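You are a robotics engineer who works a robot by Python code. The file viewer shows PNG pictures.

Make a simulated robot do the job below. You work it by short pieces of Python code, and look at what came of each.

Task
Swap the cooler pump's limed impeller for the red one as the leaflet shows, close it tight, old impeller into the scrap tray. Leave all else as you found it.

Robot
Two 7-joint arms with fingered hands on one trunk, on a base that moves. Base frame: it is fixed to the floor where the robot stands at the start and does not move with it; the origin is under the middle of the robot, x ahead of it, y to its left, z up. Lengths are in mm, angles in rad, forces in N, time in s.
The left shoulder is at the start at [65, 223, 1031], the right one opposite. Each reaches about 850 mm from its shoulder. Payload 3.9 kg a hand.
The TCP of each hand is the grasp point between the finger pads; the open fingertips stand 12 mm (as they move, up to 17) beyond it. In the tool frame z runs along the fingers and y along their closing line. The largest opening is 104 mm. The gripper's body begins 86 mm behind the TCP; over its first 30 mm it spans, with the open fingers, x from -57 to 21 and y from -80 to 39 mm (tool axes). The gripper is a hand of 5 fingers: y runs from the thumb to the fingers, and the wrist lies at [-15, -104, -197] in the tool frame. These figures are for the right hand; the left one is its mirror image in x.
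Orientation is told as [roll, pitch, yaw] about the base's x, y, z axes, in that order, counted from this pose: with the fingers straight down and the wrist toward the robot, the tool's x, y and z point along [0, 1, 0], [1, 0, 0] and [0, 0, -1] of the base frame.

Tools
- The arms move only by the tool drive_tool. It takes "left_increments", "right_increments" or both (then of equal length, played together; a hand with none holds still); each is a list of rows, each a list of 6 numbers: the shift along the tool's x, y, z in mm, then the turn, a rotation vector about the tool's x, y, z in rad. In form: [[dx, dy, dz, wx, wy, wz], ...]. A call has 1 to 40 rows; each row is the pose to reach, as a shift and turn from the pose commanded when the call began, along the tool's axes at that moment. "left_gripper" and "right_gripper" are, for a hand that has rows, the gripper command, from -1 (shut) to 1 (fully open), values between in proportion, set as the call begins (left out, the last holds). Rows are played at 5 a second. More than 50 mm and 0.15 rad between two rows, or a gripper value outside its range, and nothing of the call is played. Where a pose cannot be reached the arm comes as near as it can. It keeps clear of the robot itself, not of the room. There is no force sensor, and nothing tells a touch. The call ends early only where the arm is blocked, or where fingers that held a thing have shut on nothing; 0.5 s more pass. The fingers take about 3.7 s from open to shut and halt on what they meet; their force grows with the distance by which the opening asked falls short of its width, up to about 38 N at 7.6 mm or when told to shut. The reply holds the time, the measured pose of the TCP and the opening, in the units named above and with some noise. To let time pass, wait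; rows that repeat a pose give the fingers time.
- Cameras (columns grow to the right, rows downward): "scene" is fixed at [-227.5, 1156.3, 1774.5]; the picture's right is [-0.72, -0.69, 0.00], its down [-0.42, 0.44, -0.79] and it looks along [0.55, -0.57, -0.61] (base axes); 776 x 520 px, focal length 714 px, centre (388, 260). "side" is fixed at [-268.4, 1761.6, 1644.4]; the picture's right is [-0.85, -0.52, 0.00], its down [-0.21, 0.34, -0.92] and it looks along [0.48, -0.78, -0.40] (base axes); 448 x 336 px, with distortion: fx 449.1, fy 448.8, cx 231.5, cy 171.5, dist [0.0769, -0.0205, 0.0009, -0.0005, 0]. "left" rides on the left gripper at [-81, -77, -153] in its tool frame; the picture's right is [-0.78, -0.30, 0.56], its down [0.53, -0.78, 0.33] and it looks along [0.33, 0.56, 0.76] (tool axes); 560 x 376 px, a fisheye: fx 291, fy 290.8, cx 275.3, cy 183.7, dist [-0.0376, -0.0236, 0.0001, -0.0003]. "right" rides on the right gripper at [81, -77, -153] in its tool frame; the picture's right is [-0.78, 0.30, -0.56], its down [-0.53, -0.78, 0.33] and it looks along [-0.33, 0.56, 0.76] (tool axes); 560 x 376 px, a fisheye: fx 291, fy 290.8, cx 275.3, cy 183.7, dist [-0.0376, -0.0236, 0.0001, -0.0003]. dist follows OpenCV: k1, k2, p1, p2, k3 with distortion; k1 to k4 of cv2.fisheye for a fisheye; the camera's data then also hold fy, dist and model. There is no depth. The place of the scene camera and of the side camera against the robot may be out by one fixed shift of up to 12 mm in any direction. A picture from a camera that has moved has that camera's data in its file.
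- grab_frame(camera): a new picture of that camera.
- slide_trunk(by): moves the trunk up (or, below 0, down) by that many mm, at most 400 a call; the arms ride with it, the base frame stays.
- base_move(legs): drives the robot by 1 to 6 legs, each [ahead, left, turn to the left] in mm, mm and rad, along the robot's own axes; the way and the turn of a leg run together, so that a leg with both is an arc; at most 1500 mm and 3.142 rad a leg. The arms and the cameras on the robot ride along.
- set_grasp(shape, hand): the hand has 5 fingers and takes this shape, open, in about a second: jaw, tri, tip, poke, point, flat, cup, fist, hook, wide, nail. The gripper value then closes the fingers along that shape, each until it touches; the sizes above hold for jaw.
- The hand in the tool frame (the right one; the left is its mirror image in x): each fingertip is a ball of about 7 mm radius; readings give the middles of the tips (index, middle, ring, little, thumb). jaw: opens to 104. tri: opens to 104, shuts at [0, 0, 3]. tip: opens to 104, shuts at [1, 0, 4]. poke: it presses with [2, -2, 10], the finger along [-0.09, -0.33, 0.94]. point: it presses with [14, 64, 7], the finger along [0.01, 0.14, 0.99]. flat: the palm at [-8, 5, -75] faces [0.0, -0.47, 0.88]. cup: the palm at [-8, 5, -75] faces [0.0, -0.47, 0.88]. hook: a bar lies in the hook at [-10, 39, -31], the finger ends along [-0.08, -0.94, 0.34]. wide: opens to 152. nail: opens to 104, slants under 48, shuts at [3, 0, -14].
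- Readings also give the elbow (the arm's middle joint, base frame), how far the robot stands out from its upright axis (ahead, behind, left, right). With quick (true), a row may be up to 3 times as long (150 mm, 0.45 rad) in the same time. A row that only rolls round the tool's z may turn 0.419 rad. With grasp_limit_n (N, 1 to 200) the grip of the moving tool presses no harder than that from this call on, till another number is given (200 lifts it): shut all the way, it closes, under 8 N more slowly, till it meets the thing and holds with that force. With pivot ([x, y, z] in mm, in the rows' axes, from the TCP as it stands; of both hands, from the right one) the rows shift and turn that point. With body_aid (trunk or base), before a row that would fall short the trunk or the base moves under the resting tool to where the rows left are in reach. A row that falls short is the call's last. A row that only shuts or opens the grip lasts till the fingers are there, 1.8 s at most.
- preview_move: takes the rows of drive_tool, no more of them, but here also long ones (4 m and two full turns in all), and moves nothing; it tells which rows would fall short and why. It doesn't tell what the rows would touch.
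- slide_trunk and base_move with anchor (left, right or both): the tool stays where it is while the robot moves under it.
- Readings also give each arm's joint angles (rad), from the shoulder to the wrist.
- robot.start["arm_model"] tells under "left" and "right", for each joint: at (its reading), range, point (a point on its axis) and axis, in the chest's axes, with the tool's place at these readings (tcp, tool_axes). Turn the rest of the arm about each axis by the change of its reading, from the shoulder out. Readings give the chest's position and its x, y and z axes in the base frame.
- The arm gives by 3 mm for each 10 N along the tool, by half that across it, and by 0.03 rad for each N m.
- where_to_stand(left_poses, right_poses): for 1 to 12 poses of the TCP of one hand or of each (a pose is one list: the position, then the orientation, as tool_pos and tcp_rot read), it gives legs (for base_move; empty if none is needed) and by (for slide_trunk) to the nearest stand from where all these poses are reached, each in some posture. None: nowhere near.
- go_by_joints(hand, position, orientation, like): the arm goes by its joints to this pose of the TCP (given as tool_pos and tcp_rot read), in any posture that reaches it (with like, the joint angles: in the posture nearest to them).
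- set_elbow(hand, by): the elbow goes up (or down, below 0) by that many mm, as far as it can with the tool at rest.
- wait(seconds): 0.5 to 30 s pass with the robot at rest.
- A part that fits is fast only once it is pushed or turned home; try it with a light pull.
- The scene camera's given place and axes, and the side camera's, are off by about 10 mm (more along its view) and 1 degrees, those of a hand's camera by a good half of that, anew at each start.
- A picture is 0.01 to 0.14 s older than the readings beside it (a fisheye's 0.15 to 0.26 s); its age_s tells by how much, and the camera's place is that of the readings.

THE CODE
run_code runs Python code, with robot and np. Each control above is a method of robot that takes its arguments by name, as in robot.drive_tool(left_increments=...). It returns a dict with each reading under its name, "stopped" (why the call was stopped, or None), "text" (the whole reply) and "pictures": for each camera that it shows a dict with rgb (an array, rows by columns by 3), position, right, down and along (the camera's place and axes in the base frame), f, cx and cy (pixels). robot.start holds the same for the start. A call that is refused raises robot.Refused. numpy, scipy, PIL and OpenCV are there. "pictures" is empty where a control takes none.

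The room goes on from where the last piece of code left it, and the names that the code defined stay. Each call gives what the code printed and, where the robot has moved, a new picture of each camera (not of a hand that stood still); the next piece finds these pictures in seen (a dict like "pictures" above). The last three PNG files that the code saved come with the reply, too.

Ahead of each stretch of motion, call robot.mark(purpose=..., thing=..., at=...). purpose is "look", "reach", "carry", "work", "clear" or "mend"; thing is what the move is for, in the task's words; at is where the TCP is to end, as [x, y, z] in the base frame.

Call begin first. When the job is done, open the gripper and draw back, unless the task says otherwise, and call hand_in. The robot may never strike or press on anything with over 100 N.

Request:
begin()

```text
The code runs in /workdir/runs/start0.
t: 0.0
left_tool_pos: [338.5, 398.1, 1085.1]
left_tcp_rot: [-0.002, 0.004, -0.002]
left_opening: 103.4
left_shape: jaw
left_fingertips: [[-5.9, 57.3, 2.8], [11.0, 59.5, 3.8], [28.3, 59.0, 0.3], [42.7, 56.7, -19.2], [-0.1, -59.2, 1.7]]
left_joint angles: [0.433, 1.639, 0.717, 2.066, 1.777, -1.81, 0.555]
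left_elbow: [74.1, 547.8, 1067.9]
right_tool_pos: [437.0, 11.5, 1088.9]
right_tcp_rot: [-0.001, 0.002, 0.001]
right_opening: 103.8
right_shape: jaw
right_fingertips: [[6.2, 57.7, 3.2], [-11.2, 58.9, 4.5], [-27.5, 58.8, -0.1], [-43.1, 56.8, -19.4], [0.5, -59.7, 2.1]]
right_joint angles: [2.164, 0.234, -1.143, 1.778, -1.745, 1.972, -1.682]
right_elbow: [361.7, -281.3, 1162.3]
trunk travel left (down, up): [-158.0, 234.0]
robot x, y, heading: [1.7, 0.1, 0.0]
stands out: [513.0, 430.0, 619.0, 344.0]
chest position: [26.8, 2.3, 1037.9]
chest axes: [[0.9809, -0.0004, -0.1946], [0.0, 1.0, -0.002], [0.1946, 0.0019, 0.9809]]
at 0 s; pictures: scene, right, left, side
```

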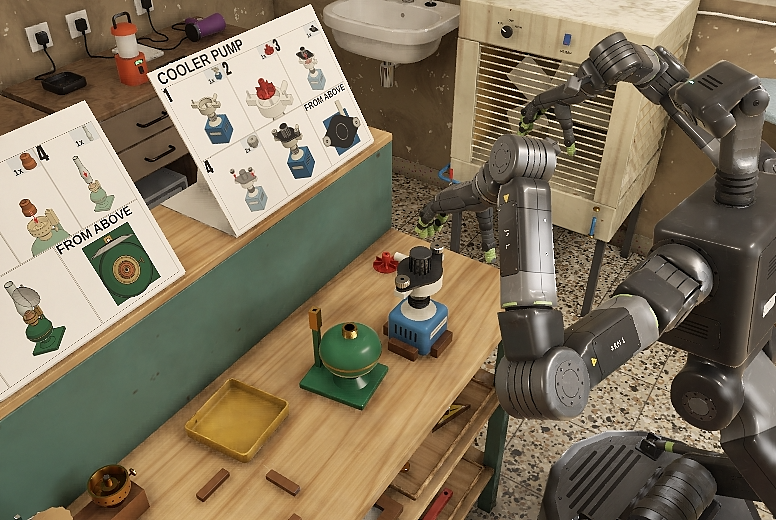

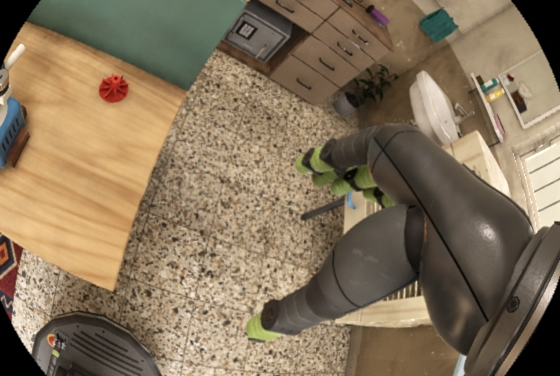

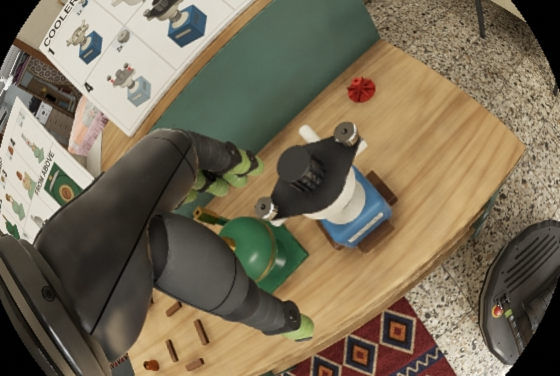

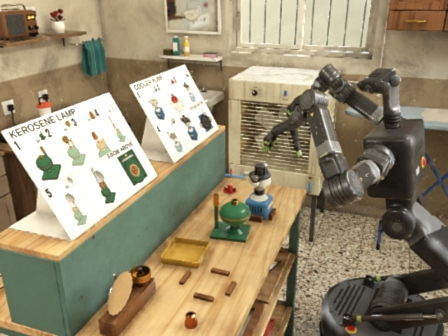

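```python
from PIL import Image
import cv2, json
P=robot.start['pictures']
for k,v in P.items():
    print(k,{a:(b if a!='rgb' else b.shape) for a,b in v.items()})
def crop(rgb,box,s,name):
    im=Image.fromarray(rgb).crop(box); im=im.resize((int(im.width*s),int(im.height*s)),Image.LANCZOS); im.save(name)
def stack(cam,n=8):
    fr=[robot.grab_frame(camera=cam)['pictures'][cam] for i in range(n)]
    d=dict(fr[-1]); d['rgb']=np.mean([f['rgb'].astype(float) for f in fr],0).round().astype(np.uint8); return d
S0={c:stack(c) for c in ['scene','left','right','side']}
crop(S0['scene']['rgb'],(140,0,390,245),5,'a.png')
crop(S0['scene']['rgb'],(350,220,480,380),7,'b.png')
crop(S0['left']['rgb'],(230,60,420,270),5,'c.png')
print({k:v for k,v in robot.start.items() if k not in('pictures',)})
```

```text
scene {'position': array([-227.5, 1156.3, 1774.5]), 'right': array([-0.7222, -0.6917,  0.    ]), 'down': array([-0.4201,  0.4386, -0.7944]), 'along': array([ 0.5495, -0.5737, -0.6074]), 'f': 714.3, 'cx': 388.0, 'cy': 260.0, 'age_s': 0.046, 'rgb': (520, 776, 3)}
right {'position': array([ 360.5,   94.4, 1241.2]), 'right': array([ 0.2977, -0.7755,  0.5568]), 'down': array([-0.7766, -0.536 , -0.3312]), 'along': array([ 0.5553, -0.3338, -0.7618]), 'f': 291.0, 'cx': 275.3, 'cy': 183.7, 'fy': 290.8, 'dist': array([-0.0376, -0.0236,  0.0001, -0.0003]), 'model': 'fisheye', 'age_s': 0.183, 'rgb': (376, 560, 3)}
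left {'position': array([ 261.5,  317.4, 1237.5]), 'right': array([-0.2971, -0.7765, -0.5557]), 'down': array([-0.7773,  0.5348, -0.3316]), 'along': array([ 0.5546,  0.3334, -0.7624]), 'f': 291.0, 'cx': 275.3, 'cy': 183.7, 'fy': 290.8, 'dist': array([-0.0376, -0.0236,  0.0001, -0.0003]), 'model': 'fisheye', 'age_s': 0.183, 'rgb': (376, 560, 3)}
side {'position': array([-268.4, 1761.6, 1644.4]), 'right': array([-0.8545, -0.5194,  0.    ]), 'down': array([-0.2059,  0.3387, -0.9181]), 'along': array([ 0.4768, -0.7845, -0.3964]), 'f': 449.1, 'cx': 231.5, 'cy': 171.5, 'fy': 448.8, 'dist': array([ 0.0769, -0.0205,  0.0009, -0.0005,  0.    ]), 'model': 'radial', 'age_s': 0.033, 'rgb': (336, 448, 3)}
{'stopped': None, 'text': 't: 0.0\nleft_tool_pos: [338.5, 398.1, 1085.1]\nleft_tcp_rot: [-0.002, 0.004, -0.002]\nleft_opening: 103.4\nleft_shape: jaw\nleft_fingertips: [[-5.9, 57.3, 2.8], [11.0, 59.5, 3.8], [28.3, 59.0, 0.3], [42.7, 56.7, -19.2], [-0.1, -59.2, 1.7]]\nleft_joint angles: [0.433, 1.639, 0.717, 2.066, 1.777, -1.81, 0.555]\nleft_elbow: [74.1, 547.8, 1067.9]\nright_tool_pos: [437.0, 11.5, 1088.9]\nright_tcp_rot: [-0.001, 0.002, 0.001]\nright_opening: 103.8\nright_shape: jaw\nright_fingertips: [[6.2, 57.7, 3.2], [-11.2, 58.9, 4.5], [-27.5, 58.8, -0.1], [-43.1, 56.8, -19.4], [0.5, -59.7, 2.1]]\nright_joint angles: [2.164, 0.234, -1.143, 1.778, -1.745, 1.972, -1.682]\nright_elbow: [361.7, -281.3, 1162.3]\ntrunk travel left (down, up): [-158.0, 234.0]\nrobot x, y, heading: [1.7, 0.1, 0.0]\nstands out: [513.0, 430.0, 619.0, 344.0]\nchest position: [26.8, 2.3, 1037.9]\nchest axes: [[0.9809, -0.0004, -0.1946], [0.0, 1.0, -0.002], [0.1946, 0.0019, 0.9809]]', 't': 0.0, 'left_tool_pos': [338.5, 398.1, 1085.1], 'left_tcp_rot': [-0.002, 0.004, -0.002], 'left_opening': 103.4, 'left_shape':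 'jaw', 'left_fingertips': [[-5.9, 57.3, 2.8], [11.0, 59.5, 3.8], [28.3, 59.0, 0.3], [42.7, 56.7, -19.2], [-0.1, -59.2, 1.7]], 'left_joint angles': [0.433, 1.639, 0.717, 2.066, 1.777, -1.81, 0.555], 'left_elbow': [74.1, 547.8, 1067.9], 'right_tool_pos': [437.0, 11.5, 1088.9], 'right_tcp_rot': [-0.001, 0.002, 0.001], 'right_opening': 103.8, 'right_shape': 'jaw', 'right_fingertips': [[6.2, 57.7, 3.2], [-11.2, 58.9, 4.5], [-27.5, 58.8, -0.1], [-43.1, 56.8, -19.4], [0.5, -59.7, 2.1]], 'right_joint angles': [2.164, 0.234, -1.143, 1.778, -1.745, 1.972, -1.682], 'right_elbow': [361.7, -281.3, 1162.3], 'trunk travel left (down, up)': [-158.0, 234.0], 'robot x, y, heading': [1.7, 0.1, 0.0], 'stands out': [513.0, 430.0, 619.0, 344.0], 'chest position': [26.8, 2.3, 1037.9], 'chest axes': [[0.9809, -0.0004, -0.1946], [0.0, 1.0, -0.002], [0.1946, 0.0019, 0.9809]], 'arm_model': {'left': {'at': [0.43232, 1.63799, 0.71646, 2.06699, 1.77605, -1.80921, 0.55571], 'range': [[-1.15192, 2.96706], [-0.40143, 2.56563], [-2.56563, 2.56563], [0.03491, 2.51327], [-2.86234, 2.86234], [-2.00713, 2.00713], [-3.00197, 3.00197]], 'point': [[38.7, 151.5, 0.8], [38.7, 221.0, 0.9], [35.9, 319.1, 7.1], [37.5, 546.9, 39.7], [77.1, 514.2, 124.1], [153.9, 408.3, 282.8], [194.9, 408.4, 246.1]], 'axis': [[0.0004, -1.0, -0.0019], [0.9076, -0.0005, 0.4199], [0.0286, -0.9976, -0.0629], [0.912, 0.0518, -0.407], [-0.3735, 0.5151, -0.7715], [-0.352, -0.8482, -0.3959], [-0.7457, -0.0014, 0.6663]], 'slides': [False, False, False, False, False, False, False], 'tcp': [294.7, 393.7, 109.6], 'tool_axes': [[0.0006, 1.0, 0.0028], [0.9809, -0.0011, 0.1946], [0.1946, 0.0027, -0.9809]]}, 'right': {'at': [2.16438, 0.23318, -1.14389, 1.77884, -1.74533, 1.9724, -1.6832], 'range': [[-1.15192, 2.96706], [-0.40143, 2.56563], [-2.56563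, 2.56563], [0.03491, 2.51327], [-2.86234, 2.86234], [-2.00713, 2.00713], [-3.00197, 3.00197]], 'point': [[38.9, -155.6, 0.2], [38.9, -225.1, 0.0], [118.1, -247.8, 53.6], [301.8, -283.3, 187.7], [295.7, -195.8, 233.2], [249.8, -7.9, 303.1], [290.8, -7.8, 266.4]], 'axis': [[0.0004, -1.0, -0.0019], [0.5602, 0.0018, -0.8284], [0.806, -0.2318, 0.5446], [-0.589, -0.4044, 0.6997], [-0.2233, 0.9135, 0.34], [-0.6626, 0.1136, -0.7403], [0.7453, 0.0025, -0.6667]], 'slides': [False, False, False, False, False, False, False], 'tcp': [390.5, 7.6, 129.9], 'tool_axes': [[-0.0009, 1.0, 0.0027], [0.981, 0.0004, 0.194], [0.194, 0.0028, -0.981]]}}}
at 0 s; pictures: a.png, b.png, c.png
```

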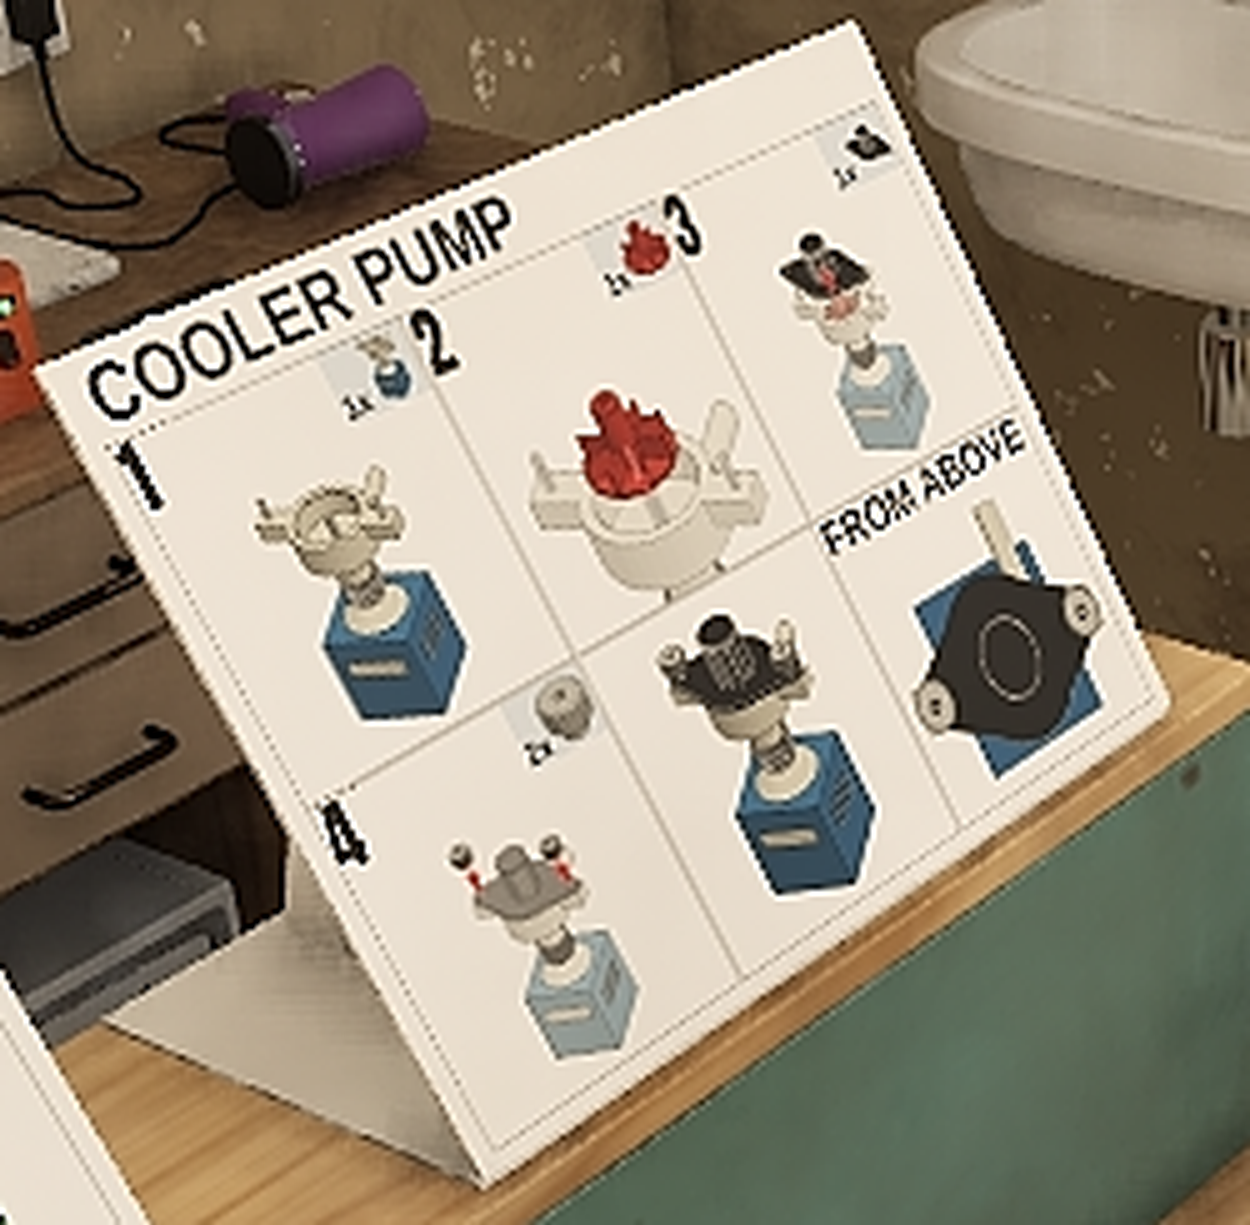

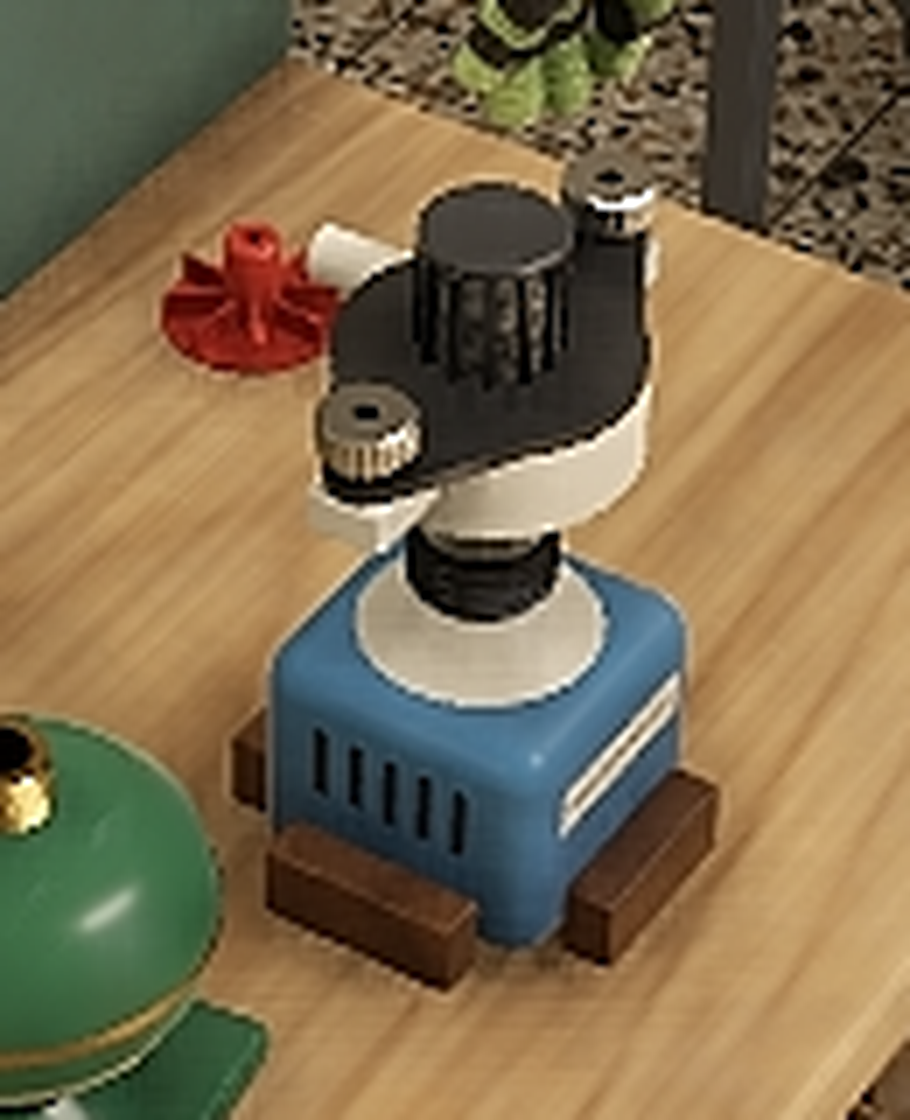

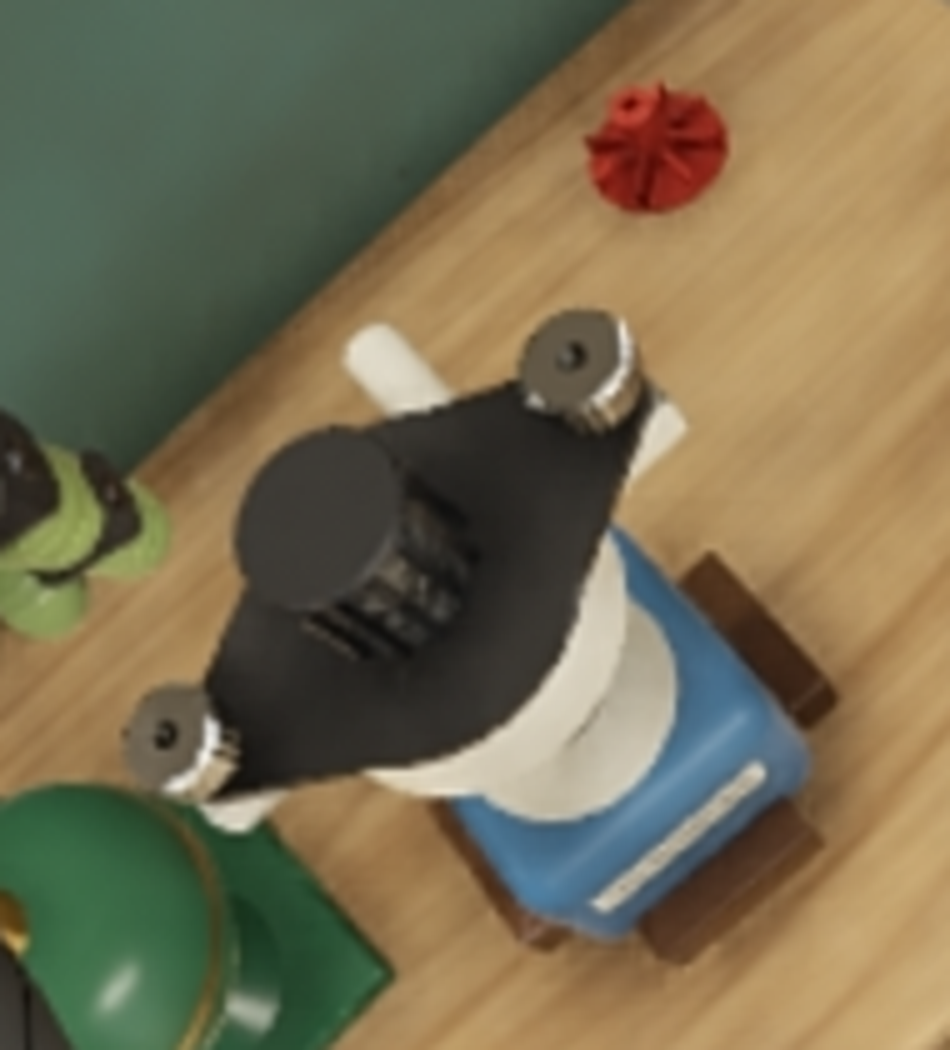

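```python
from scipy.spatial.transform import Rotation as Rot
from scipy.optimize import least_squares
np.set_printoptions(precision=3,suppress=True,linewidth=160)
def Rc(p): return np.array([p['right'],p['down'],p['along']]).T
def Kc(p): return np.array([[p['f'],0,p['cx']],[0,p.get('fy',p['f']),p['cy']],[0,0,1.]])
def unproj(p,uv):
    uv=np.array(uv,float).reshape(-1,1,2)
    m=p.get('model')
    if m=='fisheye':
        xy=(uv.reshape(-1,2)-[p['cx'],p['cy']])/[p['f'],p['fy']]
        td=np.linalg.norm(xy,axis=1); t=td.copy(); k=p['dist']
        for i in range(30):
            f=t*(1+k[0]*t**2+k[1]*t**4+k[2]*t**6+k[3]*t**8)-td
            df=1+3*k[0]*t**2+5*k[1]*t**4+7*k[2]*t**6+9*k[3]*t**8
            t-=f/df
        d=np.c_[xy/np.maximum(td,1e-9)[:,None]*np.sin(t)[:,None],np.cos(t)]
        return d
    elif m=='radial': n=cv2.undistortPoints(uv,Kc(p),np.array(p['dist'])).reshape(-1,2)
    else: n=(uv.reshape(-1,2)-[p['cx'],p['cy']])/p['f']
    d=np.c_[n,np.ones(len(n))]; return d/np.linalg.norm(d,axis=1)[:,None]
def ray(p,uv):
    d=Rc(p)@unproj(p,uv)[0]; return np.array(p['position'],float),d/np.linalg.norm(d)
def projc(p,c):
    m=p.get('model')
    if m=='fisheye':
        r=np.linalg.norm(c[:,:2],axis=1); t=np.arctan2(r,c[:,2]); k=p['dist']
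        td=t*(1+k[0]*t**2+k[1]*t**4+k[2]*t**6+k[3]*t**8)
        return c[:,:2]/np.maximum(r,1e-9)[:,None]*td[:,None]*[p['f'],p['fy']]+[p['cx'],p['cy']]
    if m=='radial': return cv2.projectPoints(c.reshape(-1,1,3),np.zeros(3),np.zeros(3),Kc(p),np.array(p['dist']))[0].reshape(-1,2)
    return c[:,:2]/c[:,2:]*p['f']+[p['cx'],p['cy']]
def proj(p,X):
    X=np.array(X,float).reshape(-1,3); return projc(p,(X-p['position'])@Rc(p))
def tri(*obs):
    A=np.zeros((3,3));b=np.zeros(3);rs=[ray(p,uv) for p,uv in obs]
    for o,d in rs:
        M=np.eye(3)-np.outer(d,d);A+=M;b+=M@o
    X=np.linalg.solve(A,b)
    return X,[round(float(np.linalg.norm(np.cross(X-o,d))),1) for o,d in rs]
def onz(p,uv,z):
    o,d=ray(p,uv); return o+d*(z-o[2])/d[2]
def px(box,s,u,v): return (box[0]+u/s-0.5,box[1]+v/s-0.5)
sc=S0['scene'];L=S0['left'];R=S0['right'];sd=S0['side']
b1=(350,220);b2=(230,60)
for n,a,b in [('nutR',(610,177),(571,356)),('nutL',(367,412),(166,736)),('cap',(495,227),(318,517)),('red top',(254,236),(631,104))]:
    print(n,tri((sc,px(b1,7,*a)),(L,px(b2,5,*b))))
crop(L['rgb'],(30,0,270,150),5,'a.png')
crop(R['rgb'],(0,20,200,200),5,'b.png')
crop(sd['rgb'],(140,140,320,320),6,'c.png')
```

```text
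nutR (array([ 440.385,  329.849, 1000.053]), [0.0, 0.0])
nutL (array([419.766, 445.269, 999.16 ]), [0.5, 0.5])
cap (array([ 429.557,  387.388, 1019.54 ]), [0.8, 0.8])
red top (array([632.397, 266.201, 847.823]), [1.0, 1.0])
at 0 s; pictures: a.png, b.png, c.png
```

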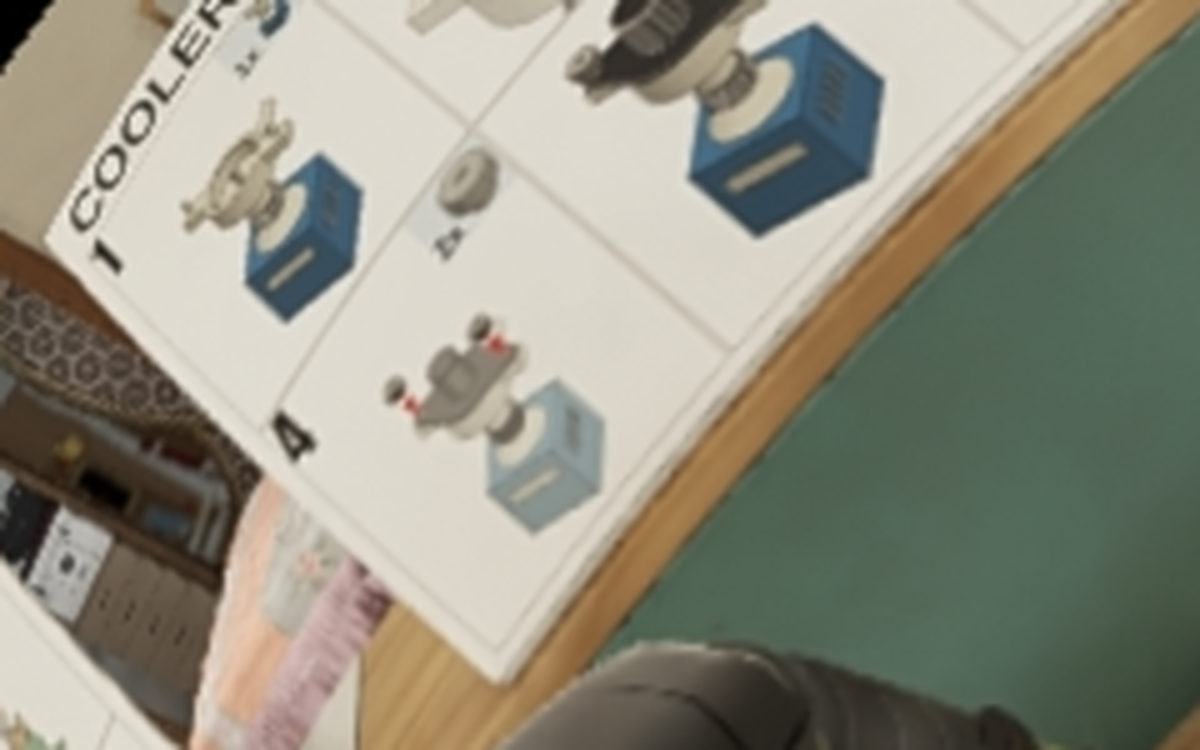

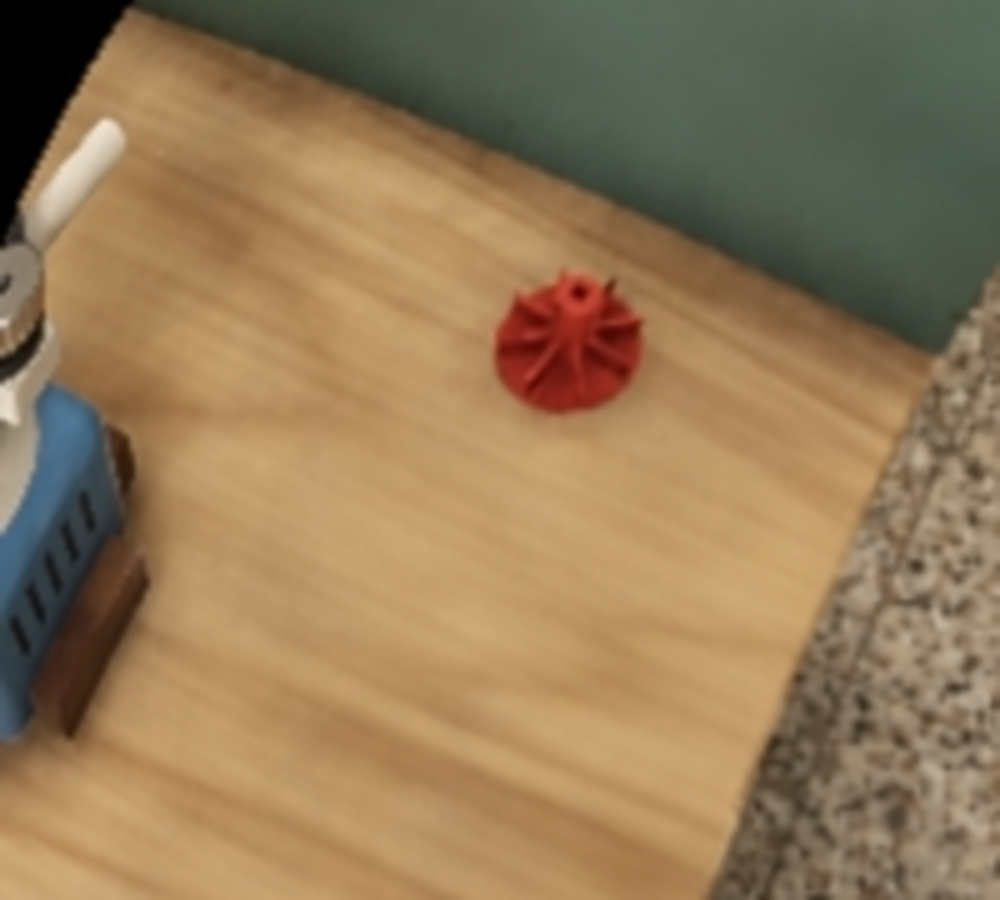

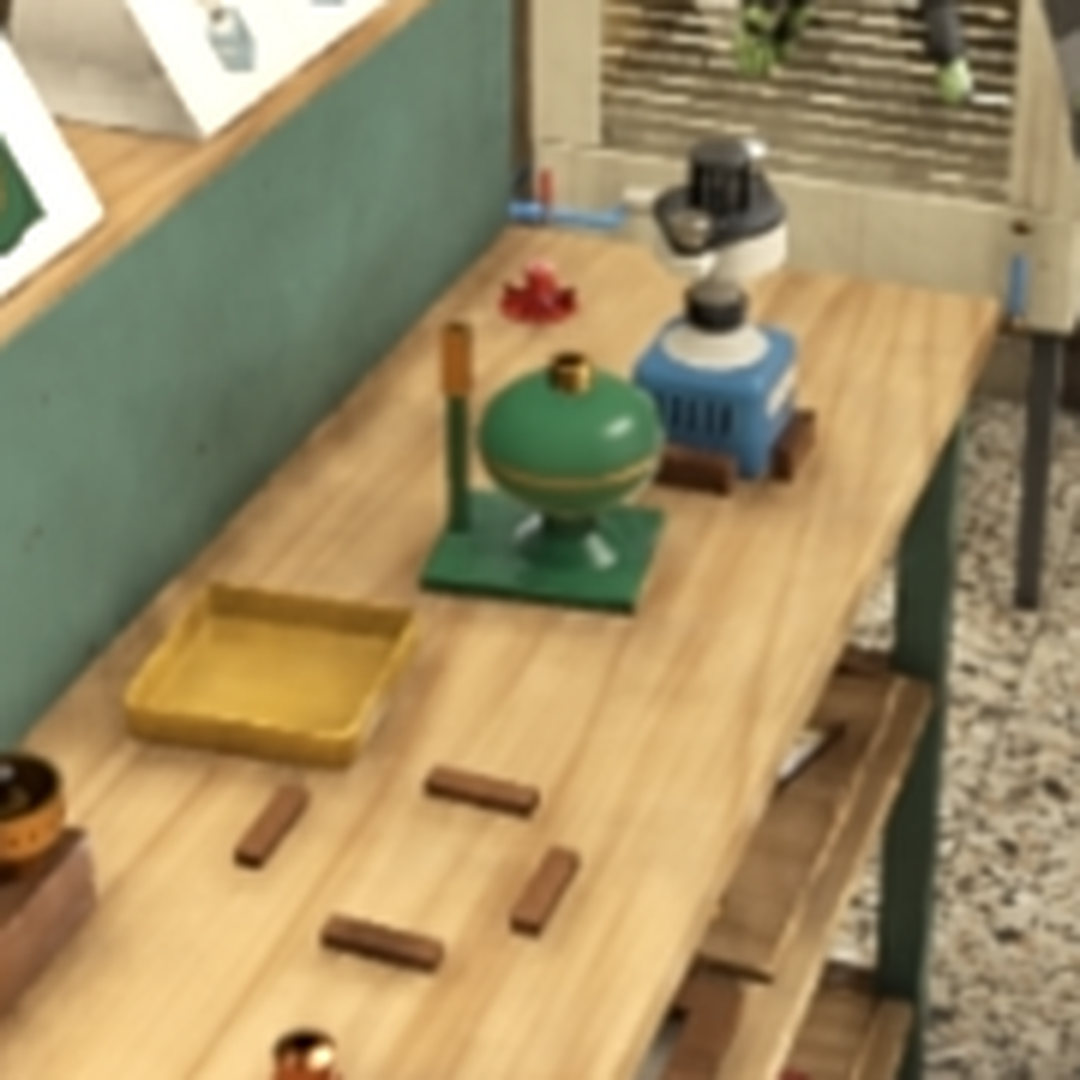

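```python
crop(sc['rgb'],(200,140,300,220),12,'a.png')
crop(sc['rgb'],(0,100,200,400),4,'b.png')
crop(L['rgb'],(130,110,340,360),4.5,'c.png')
print('red L-R',tri((R,px((0,20),5,580,291)),(L,px(b2,5,631,104))))
print('red base',tri((R,px((0,20),5,568,347)),(L,px(b2,5,658,150)),(sc,px(b1,7,253,313))))
print('corner',tri((R,(114,291)),(L,(525,148))))
print('corner back',tri((R,(187,91)),(L,(380,40)),(sc,(391,228))))
for uv in [(231,377),(290,402),(246,455),(183,427)]: print('tray',onz(sc,uv,845))
print('lamp post',tri((sc,(315,309)),(sd,px((140,140),6,457,325))))
print('lamp top',tri((sc,(350,326)),(sd,px((140,140),6,570,362))))
R0=np.array([[0,1,0],[1,0,0],[0,0,-1.]]).T
def Rtool(rpy): return Rot.from_euler('xyz',rpy).as_matrix()@R0
def rpy_of(Rm): return Rot.from_matrix(Rm@R0.T).as_euler('xyz')
def rel(p0,Ra,p1,Rb): return list(Ra.T@(np.array(p1)-p0))+list(Rot.from_matrix(Ra.T@Rb).as_rotvec())
p0=np.array(robot.start['left_tool_pos']);Ra=Rtool(robot.start['left_tcp_rot'])
for nm,pos in [('R',[440,330,995]),('L',[420,445,995])]:
    for sg in (1,-1):
        rows=[rel(p0,Ra,pos,Rtool([0,0,sg*a])) for a in np.arange(0,3.1,0.3)]
        print(nm,sg,robot.preview_move(left_increments=rows)['text'])
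```

```text
red L-R (array([645.479, 265.06 , 837.571]), [1.4, 1.4])
red base (array([638.754, 263.204, 813.065]), [2.7, 2.3, 2.9])
corner (array([362.824,  76.457, 786.615]), [0.4, 0.4])
corner back (array([731.553, 150.547, 809.313]), [5.0, 4.3, 4.3])
tray [578.371 715.413 845.   ]
tray [458.788 680.684 845.   ]
tray [424.727 799.441 845.   ]
tray [544.283 836.777 845.   ]
lamp post (array([530.729, 554.152, 932.156]), [1.3, 1.3])
lamp top (array([468.126, 528.068, 913.048]), [0.6, 0.6])
R 1 left hand would fall short: row 10, 11 (row 10: joint 2, 6, 7 at its end (1 is at the shoulder); short by 2.0 mm and 0.209 rad; another posture of the arm reaches the last pose; with body_aid the robot looks for a place from which the rows are in reach)
left fingertips at the last pose, as now bent (base frame): [[383.0, 343.0, 994.0], [380.0, 326.0, 993.0], [376.0, 310.0, 997.0], [377.0, 294.0, 1016.0], [498.0, 321.0, 995.0]]
R -1 every row is in reach
left fingertips at the last pose, as now bent (base frame): [[381.0, 327.0, 994.0], [383.0, 310.0, 993.0], [384.0, 293.0, 997.0], [389.0, 278.0, 1016.0], [498.0, 337.0, 995.0]]
L 1 every row is in reach
left fingertips at the last pose, as now bent (base frame): [[363.0, 458.0, 994.0], [360.0, 441.0, 993.0], [356.0, 425.0, 997.0], [357.0, 409.0, 1016.0], [478.0, 436.0, 995.0]]
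L -1 every row is in reach
left fingertips at the last pose, as now bent (base frame): [[361.0, 442.0, 994.0], [363.0, 425.0, 993.0], [364.0, 408.0, 997.0], [369.0, 393.0, 1016.0], [478.0, 452.0, 995.0]]
at 0 s; pictures: scene, side, a.png, b.png, c.png
```

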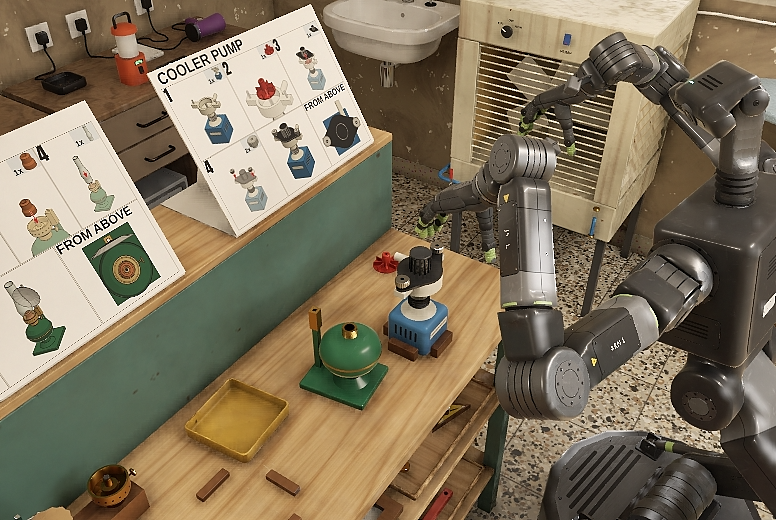

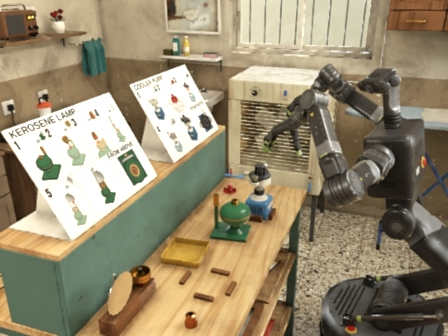

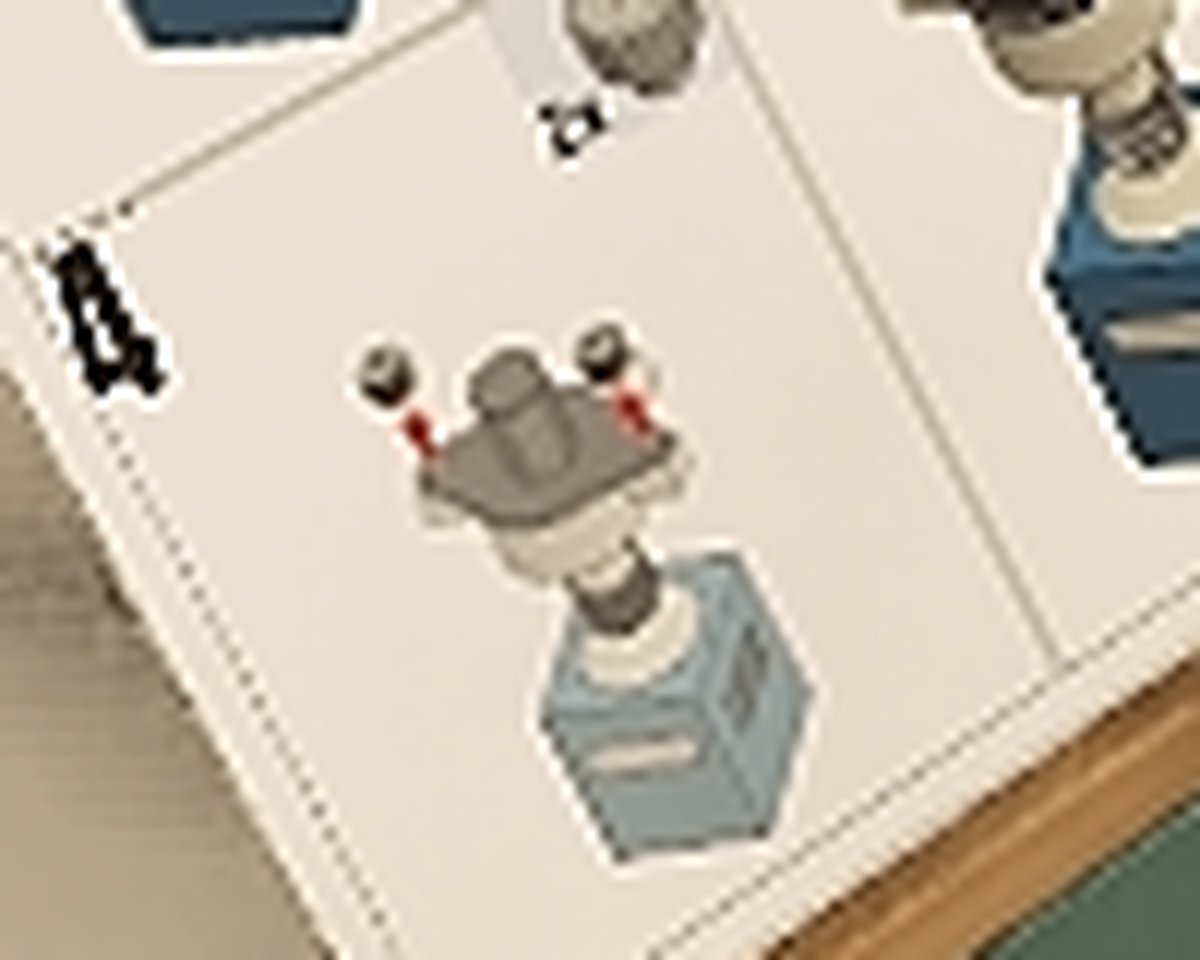

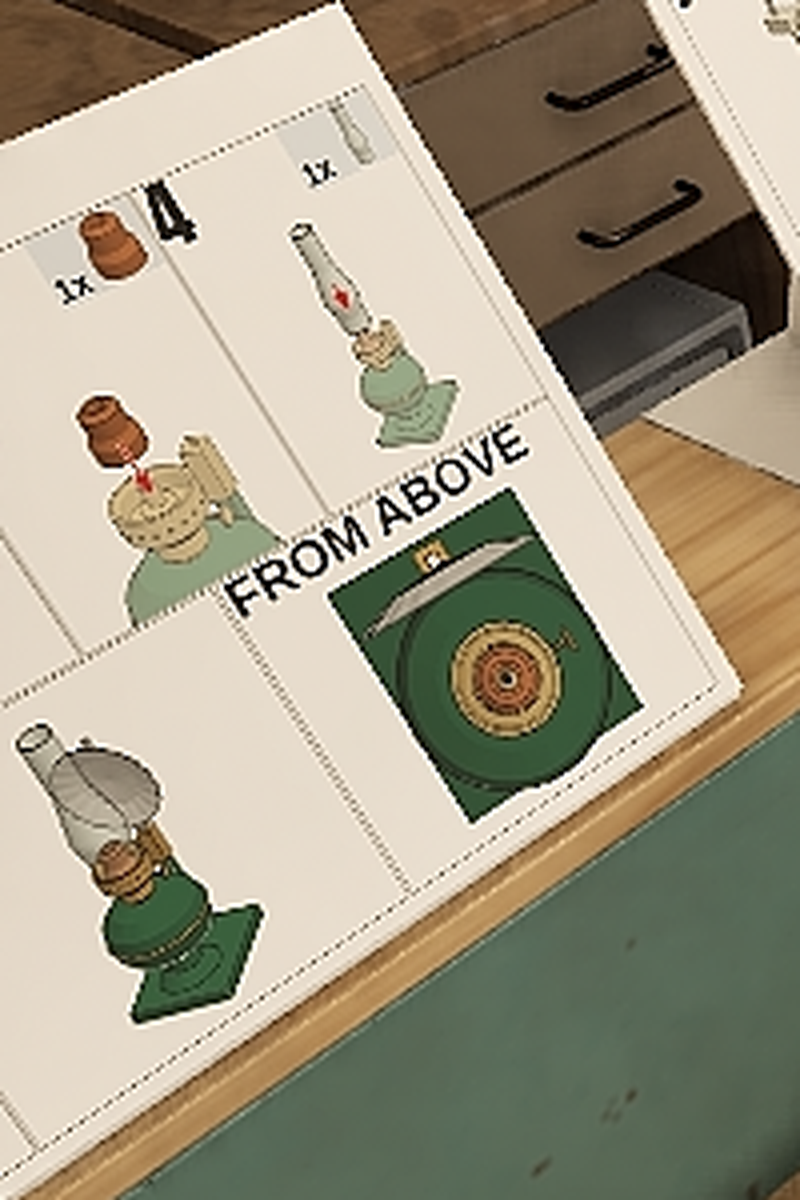

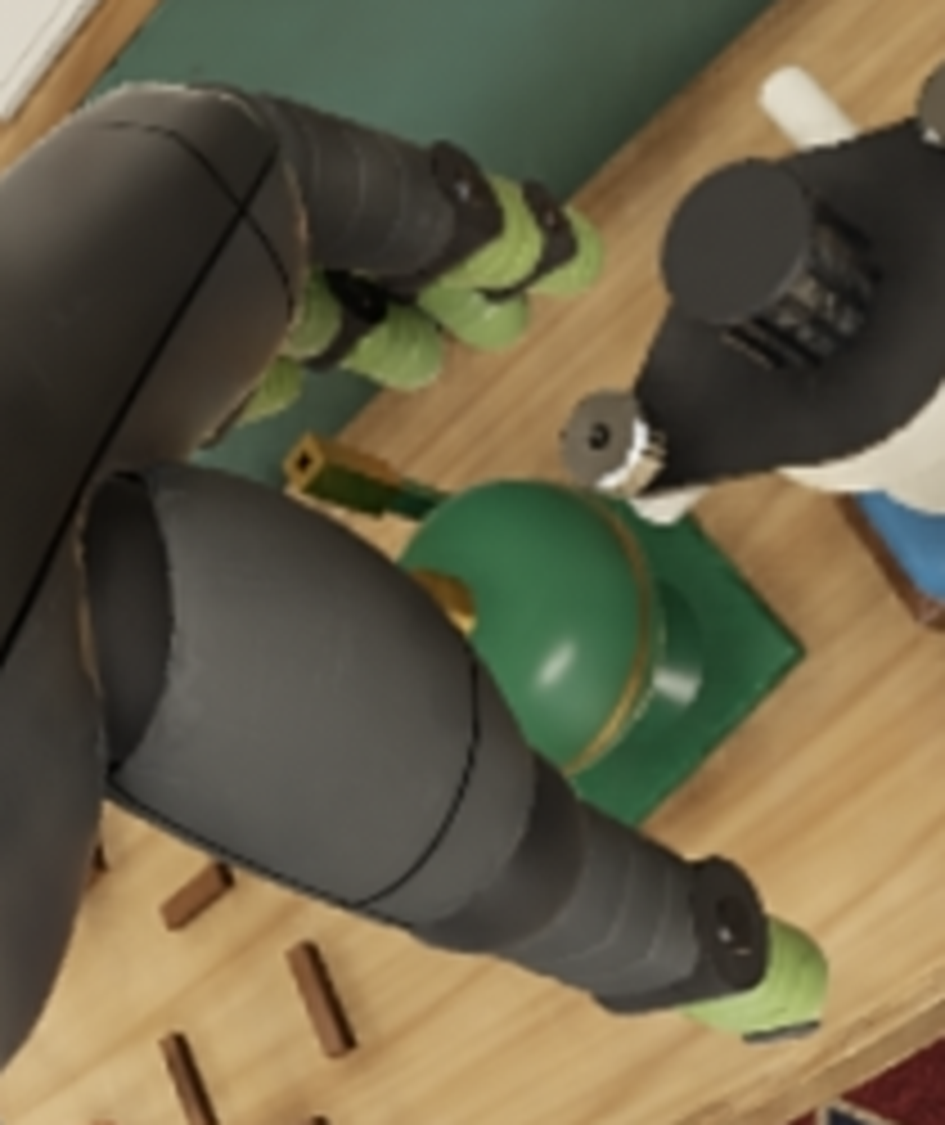

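```python
AM=robot.start['arm_model']
def fk(side,q,chest_p,chest_ax):
    m=AM[side]; T=np.eye(4); pts=[]
    for i in range(7):
        p=np.array(m['point'][i]);a=np.array(m['axis'][i]);a=a/np.linalg.norm(a)
        pts.append(T[:3,:3]@p+T[:3,3])
        Rj=Rot.from_rotvec(a*(q[i]-m['at'][i])).as_matrix();Tj=np.eye(4);Tj[:3,:3]=Rj;Tj[:3,3]=p-Rj@p
        T=T@Tj
    C=np.array(chest_ax).T
    tcp=C@(T[:3,:3]@m['tcp']+T[:3,3])+chest_p
    Rm=C@T[:3,:3]@np.array(m['tool_axes']).T
    return tcp,Rm,np.array(pts)@C.T+chest_p
st=robot.start
cp=np.array(st['chest position']);ca=st['chest axes']
print(fk('left',st['left_joint angles'],cp,ca))
def ik(side,pos,Rm,q0,cp,ca):
    rg=np.array(AM[side]['range'])
    def f(q):
        t,Rr,_=fk(side,q,cp,ca)
        return np.r_[t-pos,300*Rot.from_matrix(Rr.T@Rm).as_rotvec(),2*(q-q0)]
    s=least_squares(f,np.clip(q0,rg[:,0]+.03,rg[:,1]-.03),bounds=(rg[:,0]+.02,rg[:,1]-.02))
    return s.x,np.linalg.norm(s.fun[:6])
for pos in ([440,330,995],[420,445,995]):
  for sg in (1,-1):
    q=np.array(st['left_joint angles'])
    for a in np.arange(0,3.1,0.25):
        q,e=ik('left',np.array(pos),Rtool([0,0,sg*a]),q,cp,ca)
        if round(a*4)%2==0: print(pos,round(sg*a,2),q.round(2),round(e,1),fk('left',q,cp,ca)[2][3].round())
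```

```text
(array([ 336.939,  396.209, 1087.785]), array([[ 0.001,  1.   ,  0.   ],
       [ 1.   , -0.001,  0.001],
       [ 0.001,  0.   , -1.   ]]), array([[  64.917,  153.786, 1030.851],
       [  64.936,  223.286, 1030.81 ],
       [  63.368,  321.392, 1037.335],
       [  71.197,  549.224, 1068.781],
       [ 126.395,  516.698, 1143.992],
       [ 232.514,  411.125, 1285.043],
       [ 265.594,  411.152, 1241.069]]))
[440, 330, 995] 0.0 [-0.02  1.88  0.64  2.14  1.61 -1.26  0.78] 0.0 [ 104.  532. 1135.]
[440, 330, 995] 0.5 [-0.06  2.08  0.62  2.18  1.52 -1.39  1.39] 0.0 [ 123.  503. 1192.]
[440, 330, 995] 1.0 [-0.14  2.31  0.61  2.11  1.63 -1.55  1.89] 0.0 [ 155.  457. 1243.]
[440, 330, 995] 1.5 [-0.23  2.5   0.59  1.95  1.84 -1.68  2.28] 0.0 [ 190.  411. 1269.]
[440, 330, 995] 2.0 [-0.37  2.55  0.65  1.75  2.03 -1.88  2.65] 0.0 [ 226.  397. 1257.]
[440, 330, 995] 2.5 [-0.45  2.55  0.63  1.55  2.24 -1.99  2.98] 9.7 [ 245.  397. 1243.]
[440, 330, 995] 3.0 [-0.43  2.55  0.36  1.32  2.5  -1.99  2.98] 78.1 [ 241.  401. 1243.]
[440, 330, 995] -0.0 [-0.02  1.88  0.64  2.14  1.61 -1.26  0.78] 0.0 [ 104.  532. 1135.]
[440, 330, 995] -0.5 [-0.09  1.8   0.69  2.01  1.89 -1.18  0.1 ] 0.0 [ 104.  540. 1108.]
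[440, 330, 995] -1.0 [-0.26  1.85  0.78  1.81  2.24 -1.25 -0.57] 0.0 [ 123.  534. 1118.]
[440, 330, 995] -1.5 [-0.45  1.98  0.87  1.61  2.49 -1.46 -1.14] 0.0 [ 161.  518. 1137.]
[440, 330, 995] -2.0 [-0.6   2.12  0.94  1.44  2.59 -1.73 -1.6 ] 0.0 [ 206.  494. 1152.]
[440, 330, 995] -2.5 [-0.7   2.26  1.01  1.34  2.55 -1.97 -2.  ] 0.0 [ 244.  466. 1160.]
[440, 330, 995] -3.0 [-0.51  2.52  0.56  1.34  2.61 -1.99 -2.66] 0.0 [ 254.  404. 1229.]
[420, 445, 995] 0.0 [ 0.27  1.5   0.54  1.98  1.51 -1.57  0.37] 0.0 [  83.  551. 1021.]
[420, 445, 995] 0.5 [ 0.21  1.66  0.5   2.08  1.35 -1.62  0.97] 0.0 [  82.  549. 1070.]
[420, 445, 995] 1.0 [ 0.05  1.91  0.5   2.07  1.38 -1.71  1.55] 0.0 [ 100.  528. 1146.]
[420, 445, 995] 1.5 [-0.11  2.13  0.52  1.95  1.55 -1.83  2.03] 0.0 [ 137.  496. 1199.]
[420, 445, 995] 2.0 [-0.25  2.27  0.52  1.75  1.77 -1.94  2.42] 0.0 [ 174.  467. 1222.]
[420, 445, 995] 2.5 [-0.32  2.4   0.42  1.53  2.05 -1.99  2.75] 0.0 [ 203.  439. 1236.]
[420, 445, 995] 3.0 [-0.36  2.55  0.17  1.32  2.43 -1.95  2.98] 2.7 [ 225.  404. 1253.]
[420, 445, 995] -0.0 [ 0.27  1.5   0.54  1.98  1.51 -1.57  0.37] 0.0 [  83.  551. 1021.]
[420, 445, 995] -0.5 [ 0.27  1.54  0.49  1.79  1.83 -1.5  -0.22] 0.0 [  83.  551. 1031.]
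[420, 445, 995] -1.0 [ 0.05  1.73  0.49  1.58  2.24 -1.49 -0.85] 0.0 [  91.  545. 1089.]
[420, 445, 995] -1.5 [-0.24  1.92  0.58  1.37  2.5  -1.68 -1.42] 0.0 [ 131.  528. 1133.]
[420, 445, 995] -2.0 [-0.45  2.07  0.66  1.21  2.56 -1.92 -1.89] 0.0 [ 178.  505. 1155.]
[420, 445, 995] -2.5 [-0.39  2.38  0.23  1.17  2.71 -1.99 -2.57] 0.1 [ 215.  445. 1220.]
[420, 445, 995] -3.0 [-0.38  2.46  0.23  1.29  2.51 -1.99 -2.98] 8.9 [ 220.  426. 1237.]
at 0 s; pictures: none, as the robot has not moved
```

```python
from scipy.spatial.transform import Slerp
CMD={'left':(np.array(st['left_tool_pos'],float),Rtool([0,0,0])),'right':(np.array(st['right_tool_pos'],float),Rtool([0,0,0]))}
LOG=[]
def snap(tag,cams=('left','scene'),n=6):
    out={'tag':tag}; rs=[]
    for c in cams:
        fr=[]
        for i in range(n):
            r=robot.grab_frame(camera=c); fr.append(r['pictures'][c]); rs.append(r)
        d=dict(fr[-1]); d['rgb']=np.mean([f['rgb'].astype(float) for f in fr],0).round().astype(np.uint8)
        for k in ('position','right','down','along'): d[k]=np.mean([f[k] for f in fr],0)
        d['poss']=np.array([f['position'] for f in fr])
        out[c]=d
    out['last']={k:v for k,v in rs[-1].items() if k!='pictures'}
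    LOG.append(out); return out
s=snap('start',('left','scene','right','side'))
print(s['last']); print(s['left']['poss'])
robot.mark(purpose='reach',thing='left cover nut of the cooler pump',at=[420,445,995])
r=robot.set_grasp(shape='tri',hand='left'); print(r['text'])
```

```text
{'stopped': None, 'text': 'taken', 'taken': ''}
[[ 261.5  317.4 1237.5]
 [ 261.5  317.4 1237.5]
 [ 261.5  317.4 1237.5]
 [ 261.5  317.4 1237.5]
 [ 261.5  317.4 1237.5]
 [ 261.5  317.4 1237.5]]
t: 0.9
left_tool_pos: [338.5, 398.3, 1085.4]
left_tcp_rot: [-0.002, 0.004, -0.002]
left_opening: 102.1
left_shape: tri
left_fingertips: [[-9.5, 58.0, 3.5], [8.7, 59.1, 4.8], [25.5, -7.8, -50.0], [36.5, -7.9, -56.1], [-0.1, -59.2, 1.7]]
left_joint angles: [0.433, 1.639, 0.716, 2.065, 1.777, -1.81, 0.555]
left_elbow: [71.9, 549.2, 1067.0]
right_tool_pos: [436.6, 11.3, 1088.9]
right_tcp_rot: [-0.001, 0.002, 0.001]
right_opening: 103.8
right_shape: jaw
right_fingertips: [[6.2, 57.7, 3.2], [-11.2, 58.9, 4.5], [-27.5, 58.8, -0.1], [-43.1, 56.8, -19.4], [0.5, -59.7, 2.1]]
right_joint angles: [2.164, 0.234, -1.143, 1.778, -1.744, 1.974, -1.682]
right_elbow: [361.7, -281.3, 1162.3]
trunk travel left (down, up): [-158.0, 234.0]
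robot x, y, heading: [1.7, 0.1, 0.0]
stands out: [512.0, 430.0, 619.0, 344.0]
chest position: [26.8, 2.3, 1037.9]
chest axes: [[0.9809, -0.0004, -0.1945], [0.0, 1.0, -0.0019], [0.1945, 0.0019, 0.9809]]
at 1 s; pictures: scene, side
```

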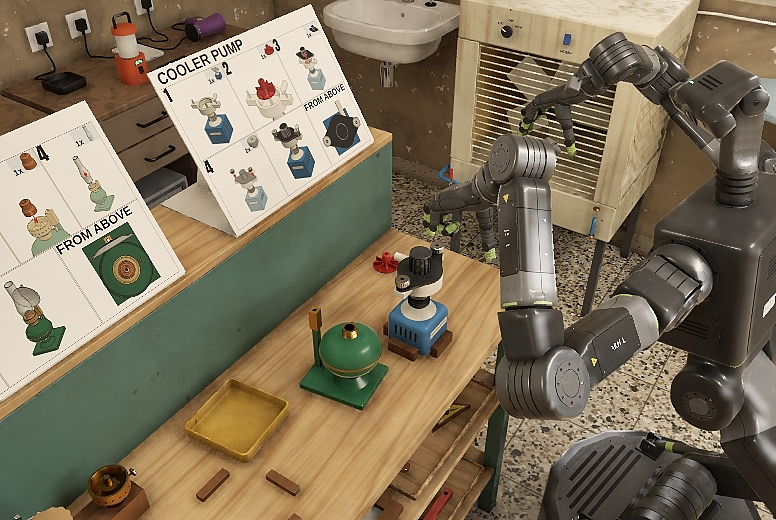

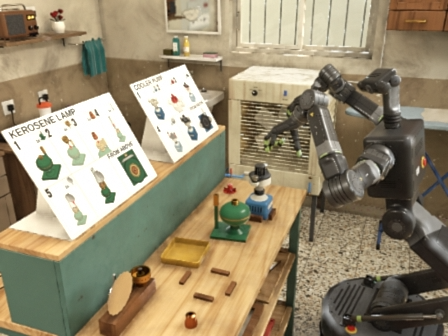

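```python
LAST=r
s1=snap('tri open'); s1['r']=r
def play(poses,grip=None,side='left',show=True,**kw):
    global LAST
    p0,Ra=CMD[side]
    rows=[[float(x) for x in rel(p0,Ra,p,Rm)] for p,Rm in poses]
    a={side+'_increments':rows}
    if grip is not None: a[side+'_gripper']=float(grip)
    r=robot.drive_tool(**a,**kw); LAST=r
    if r['stopped']:
        print('STOPPED',r['stopped']); print(r['text'])
        CMD[side]=(np.array(r[side+'_tool_pos'],float),Rtool(r[side+'_tcp_rot']))
    else: CMD[side]=(np.array(poses[-1][0],float),poses[-1][1])
    if show: brief(r,side)
    return r
def brief(r,side='left'):
    print('t',r['t'],'pos',r[side+'_tool_pos'],'rot',r[side+'_tcp_rot'],'cmd',CMD[side][0].round(1),rpy_of(CMD[side][1]).round(3),'open',r[side+'_opening'])
    print('   tips',r[side+'_fingertips'],'q',r[side+'_joint angles'])
def cur(side='left'):
    return np.r_[CMD[side][0],rpy_of(CMD[side][1])]
def W(w):
    w=list(w)
    return np.array(w if len(w)==6 else w[:3]+[0,0,w[3]],float)
def path(wps,v=35,w=0.13,side='left',rnd=25,ease=True):
    pts=[cur(side)]+[W(x) for x in wps]
    # polyline with rounded corners
    dense=[pts[0]]
    for i in range(1,len(pts)-1):
        a,b,c=pts[i-1],pts[i],pts[i+1]
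        la=max(np.linalg.norm((a-b)[:3]),1e-6);lc=max(np.linalg.norm((c-b)[:3]),1e-6)
        A=b+(a-b)*min(.5,rnd/la);C=b+(c-b)*min(.5,rnd/lc)
        for t in np.linspace(0,1,12): dense.append((1-t)**2*A+2*t*(1-t)*b+t*t*C)
    dense.append(pts[-1]);dense=np.array(dense)
    d=np.diff(dense,axis=0)
    cost=np.maximum(np.linalg.norm(d[:,:3],axis=1)/v,np.linalg.norm(d[:,3:],axis=1)/w)+1e-9
    s=np.r_[0,np.cumsum(cost)];T=s[-1]
    n=1
    while True:
        sp=np.array([min(1,(i+1)/2.5,(n-i)/3.) for i in range(n)]) if ease else np.ones(n)
        if sp.sum()>=T: break
        n+=1
    ss=np.cumsum(sp)/sp.sum()*T
    out=np.array([np.interp(ss,s,dense[:,k]) for k in range(6)]).T
    return [(o[:3],Rtool(o[3:])) for o in out]
def g_of(mm): return mm/52.-1
r=play(path([[420,445,1045,-0.7]],v=25),grip=g_of(40))
s2=snap('above L'); s2['r']=r
crop(s2['left']['rgb'],(150,100,420,330),4,'a.png')
crop(s2['scene']['rgb'],(340,170,480,320),7,'b.png')
crop(s1['scene']['rgb'],(390,160,530,290),7,'c.png')
```

```text
t 3.8 pos [419.9, 443.1, 1046.8] rot [-0.003, 0.0, -0.7] cmd [ 420.  445. 1045.] [ 0.   0.  -0.7] open 40.7
   tips [[-9.1, 27.1, 3.8], [8.6, 27.2, 3.7], [25.2, -6.9, -55.0], [35.4, -8.5, -62.5], [0.3, -27.4, 3.2]] q [0.161, 1.742, 0.559, 1.628, 2.108, -1.501, -0.463]
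at 4 s; pictures: scene, left, side, a.png, b.png, c.png
```

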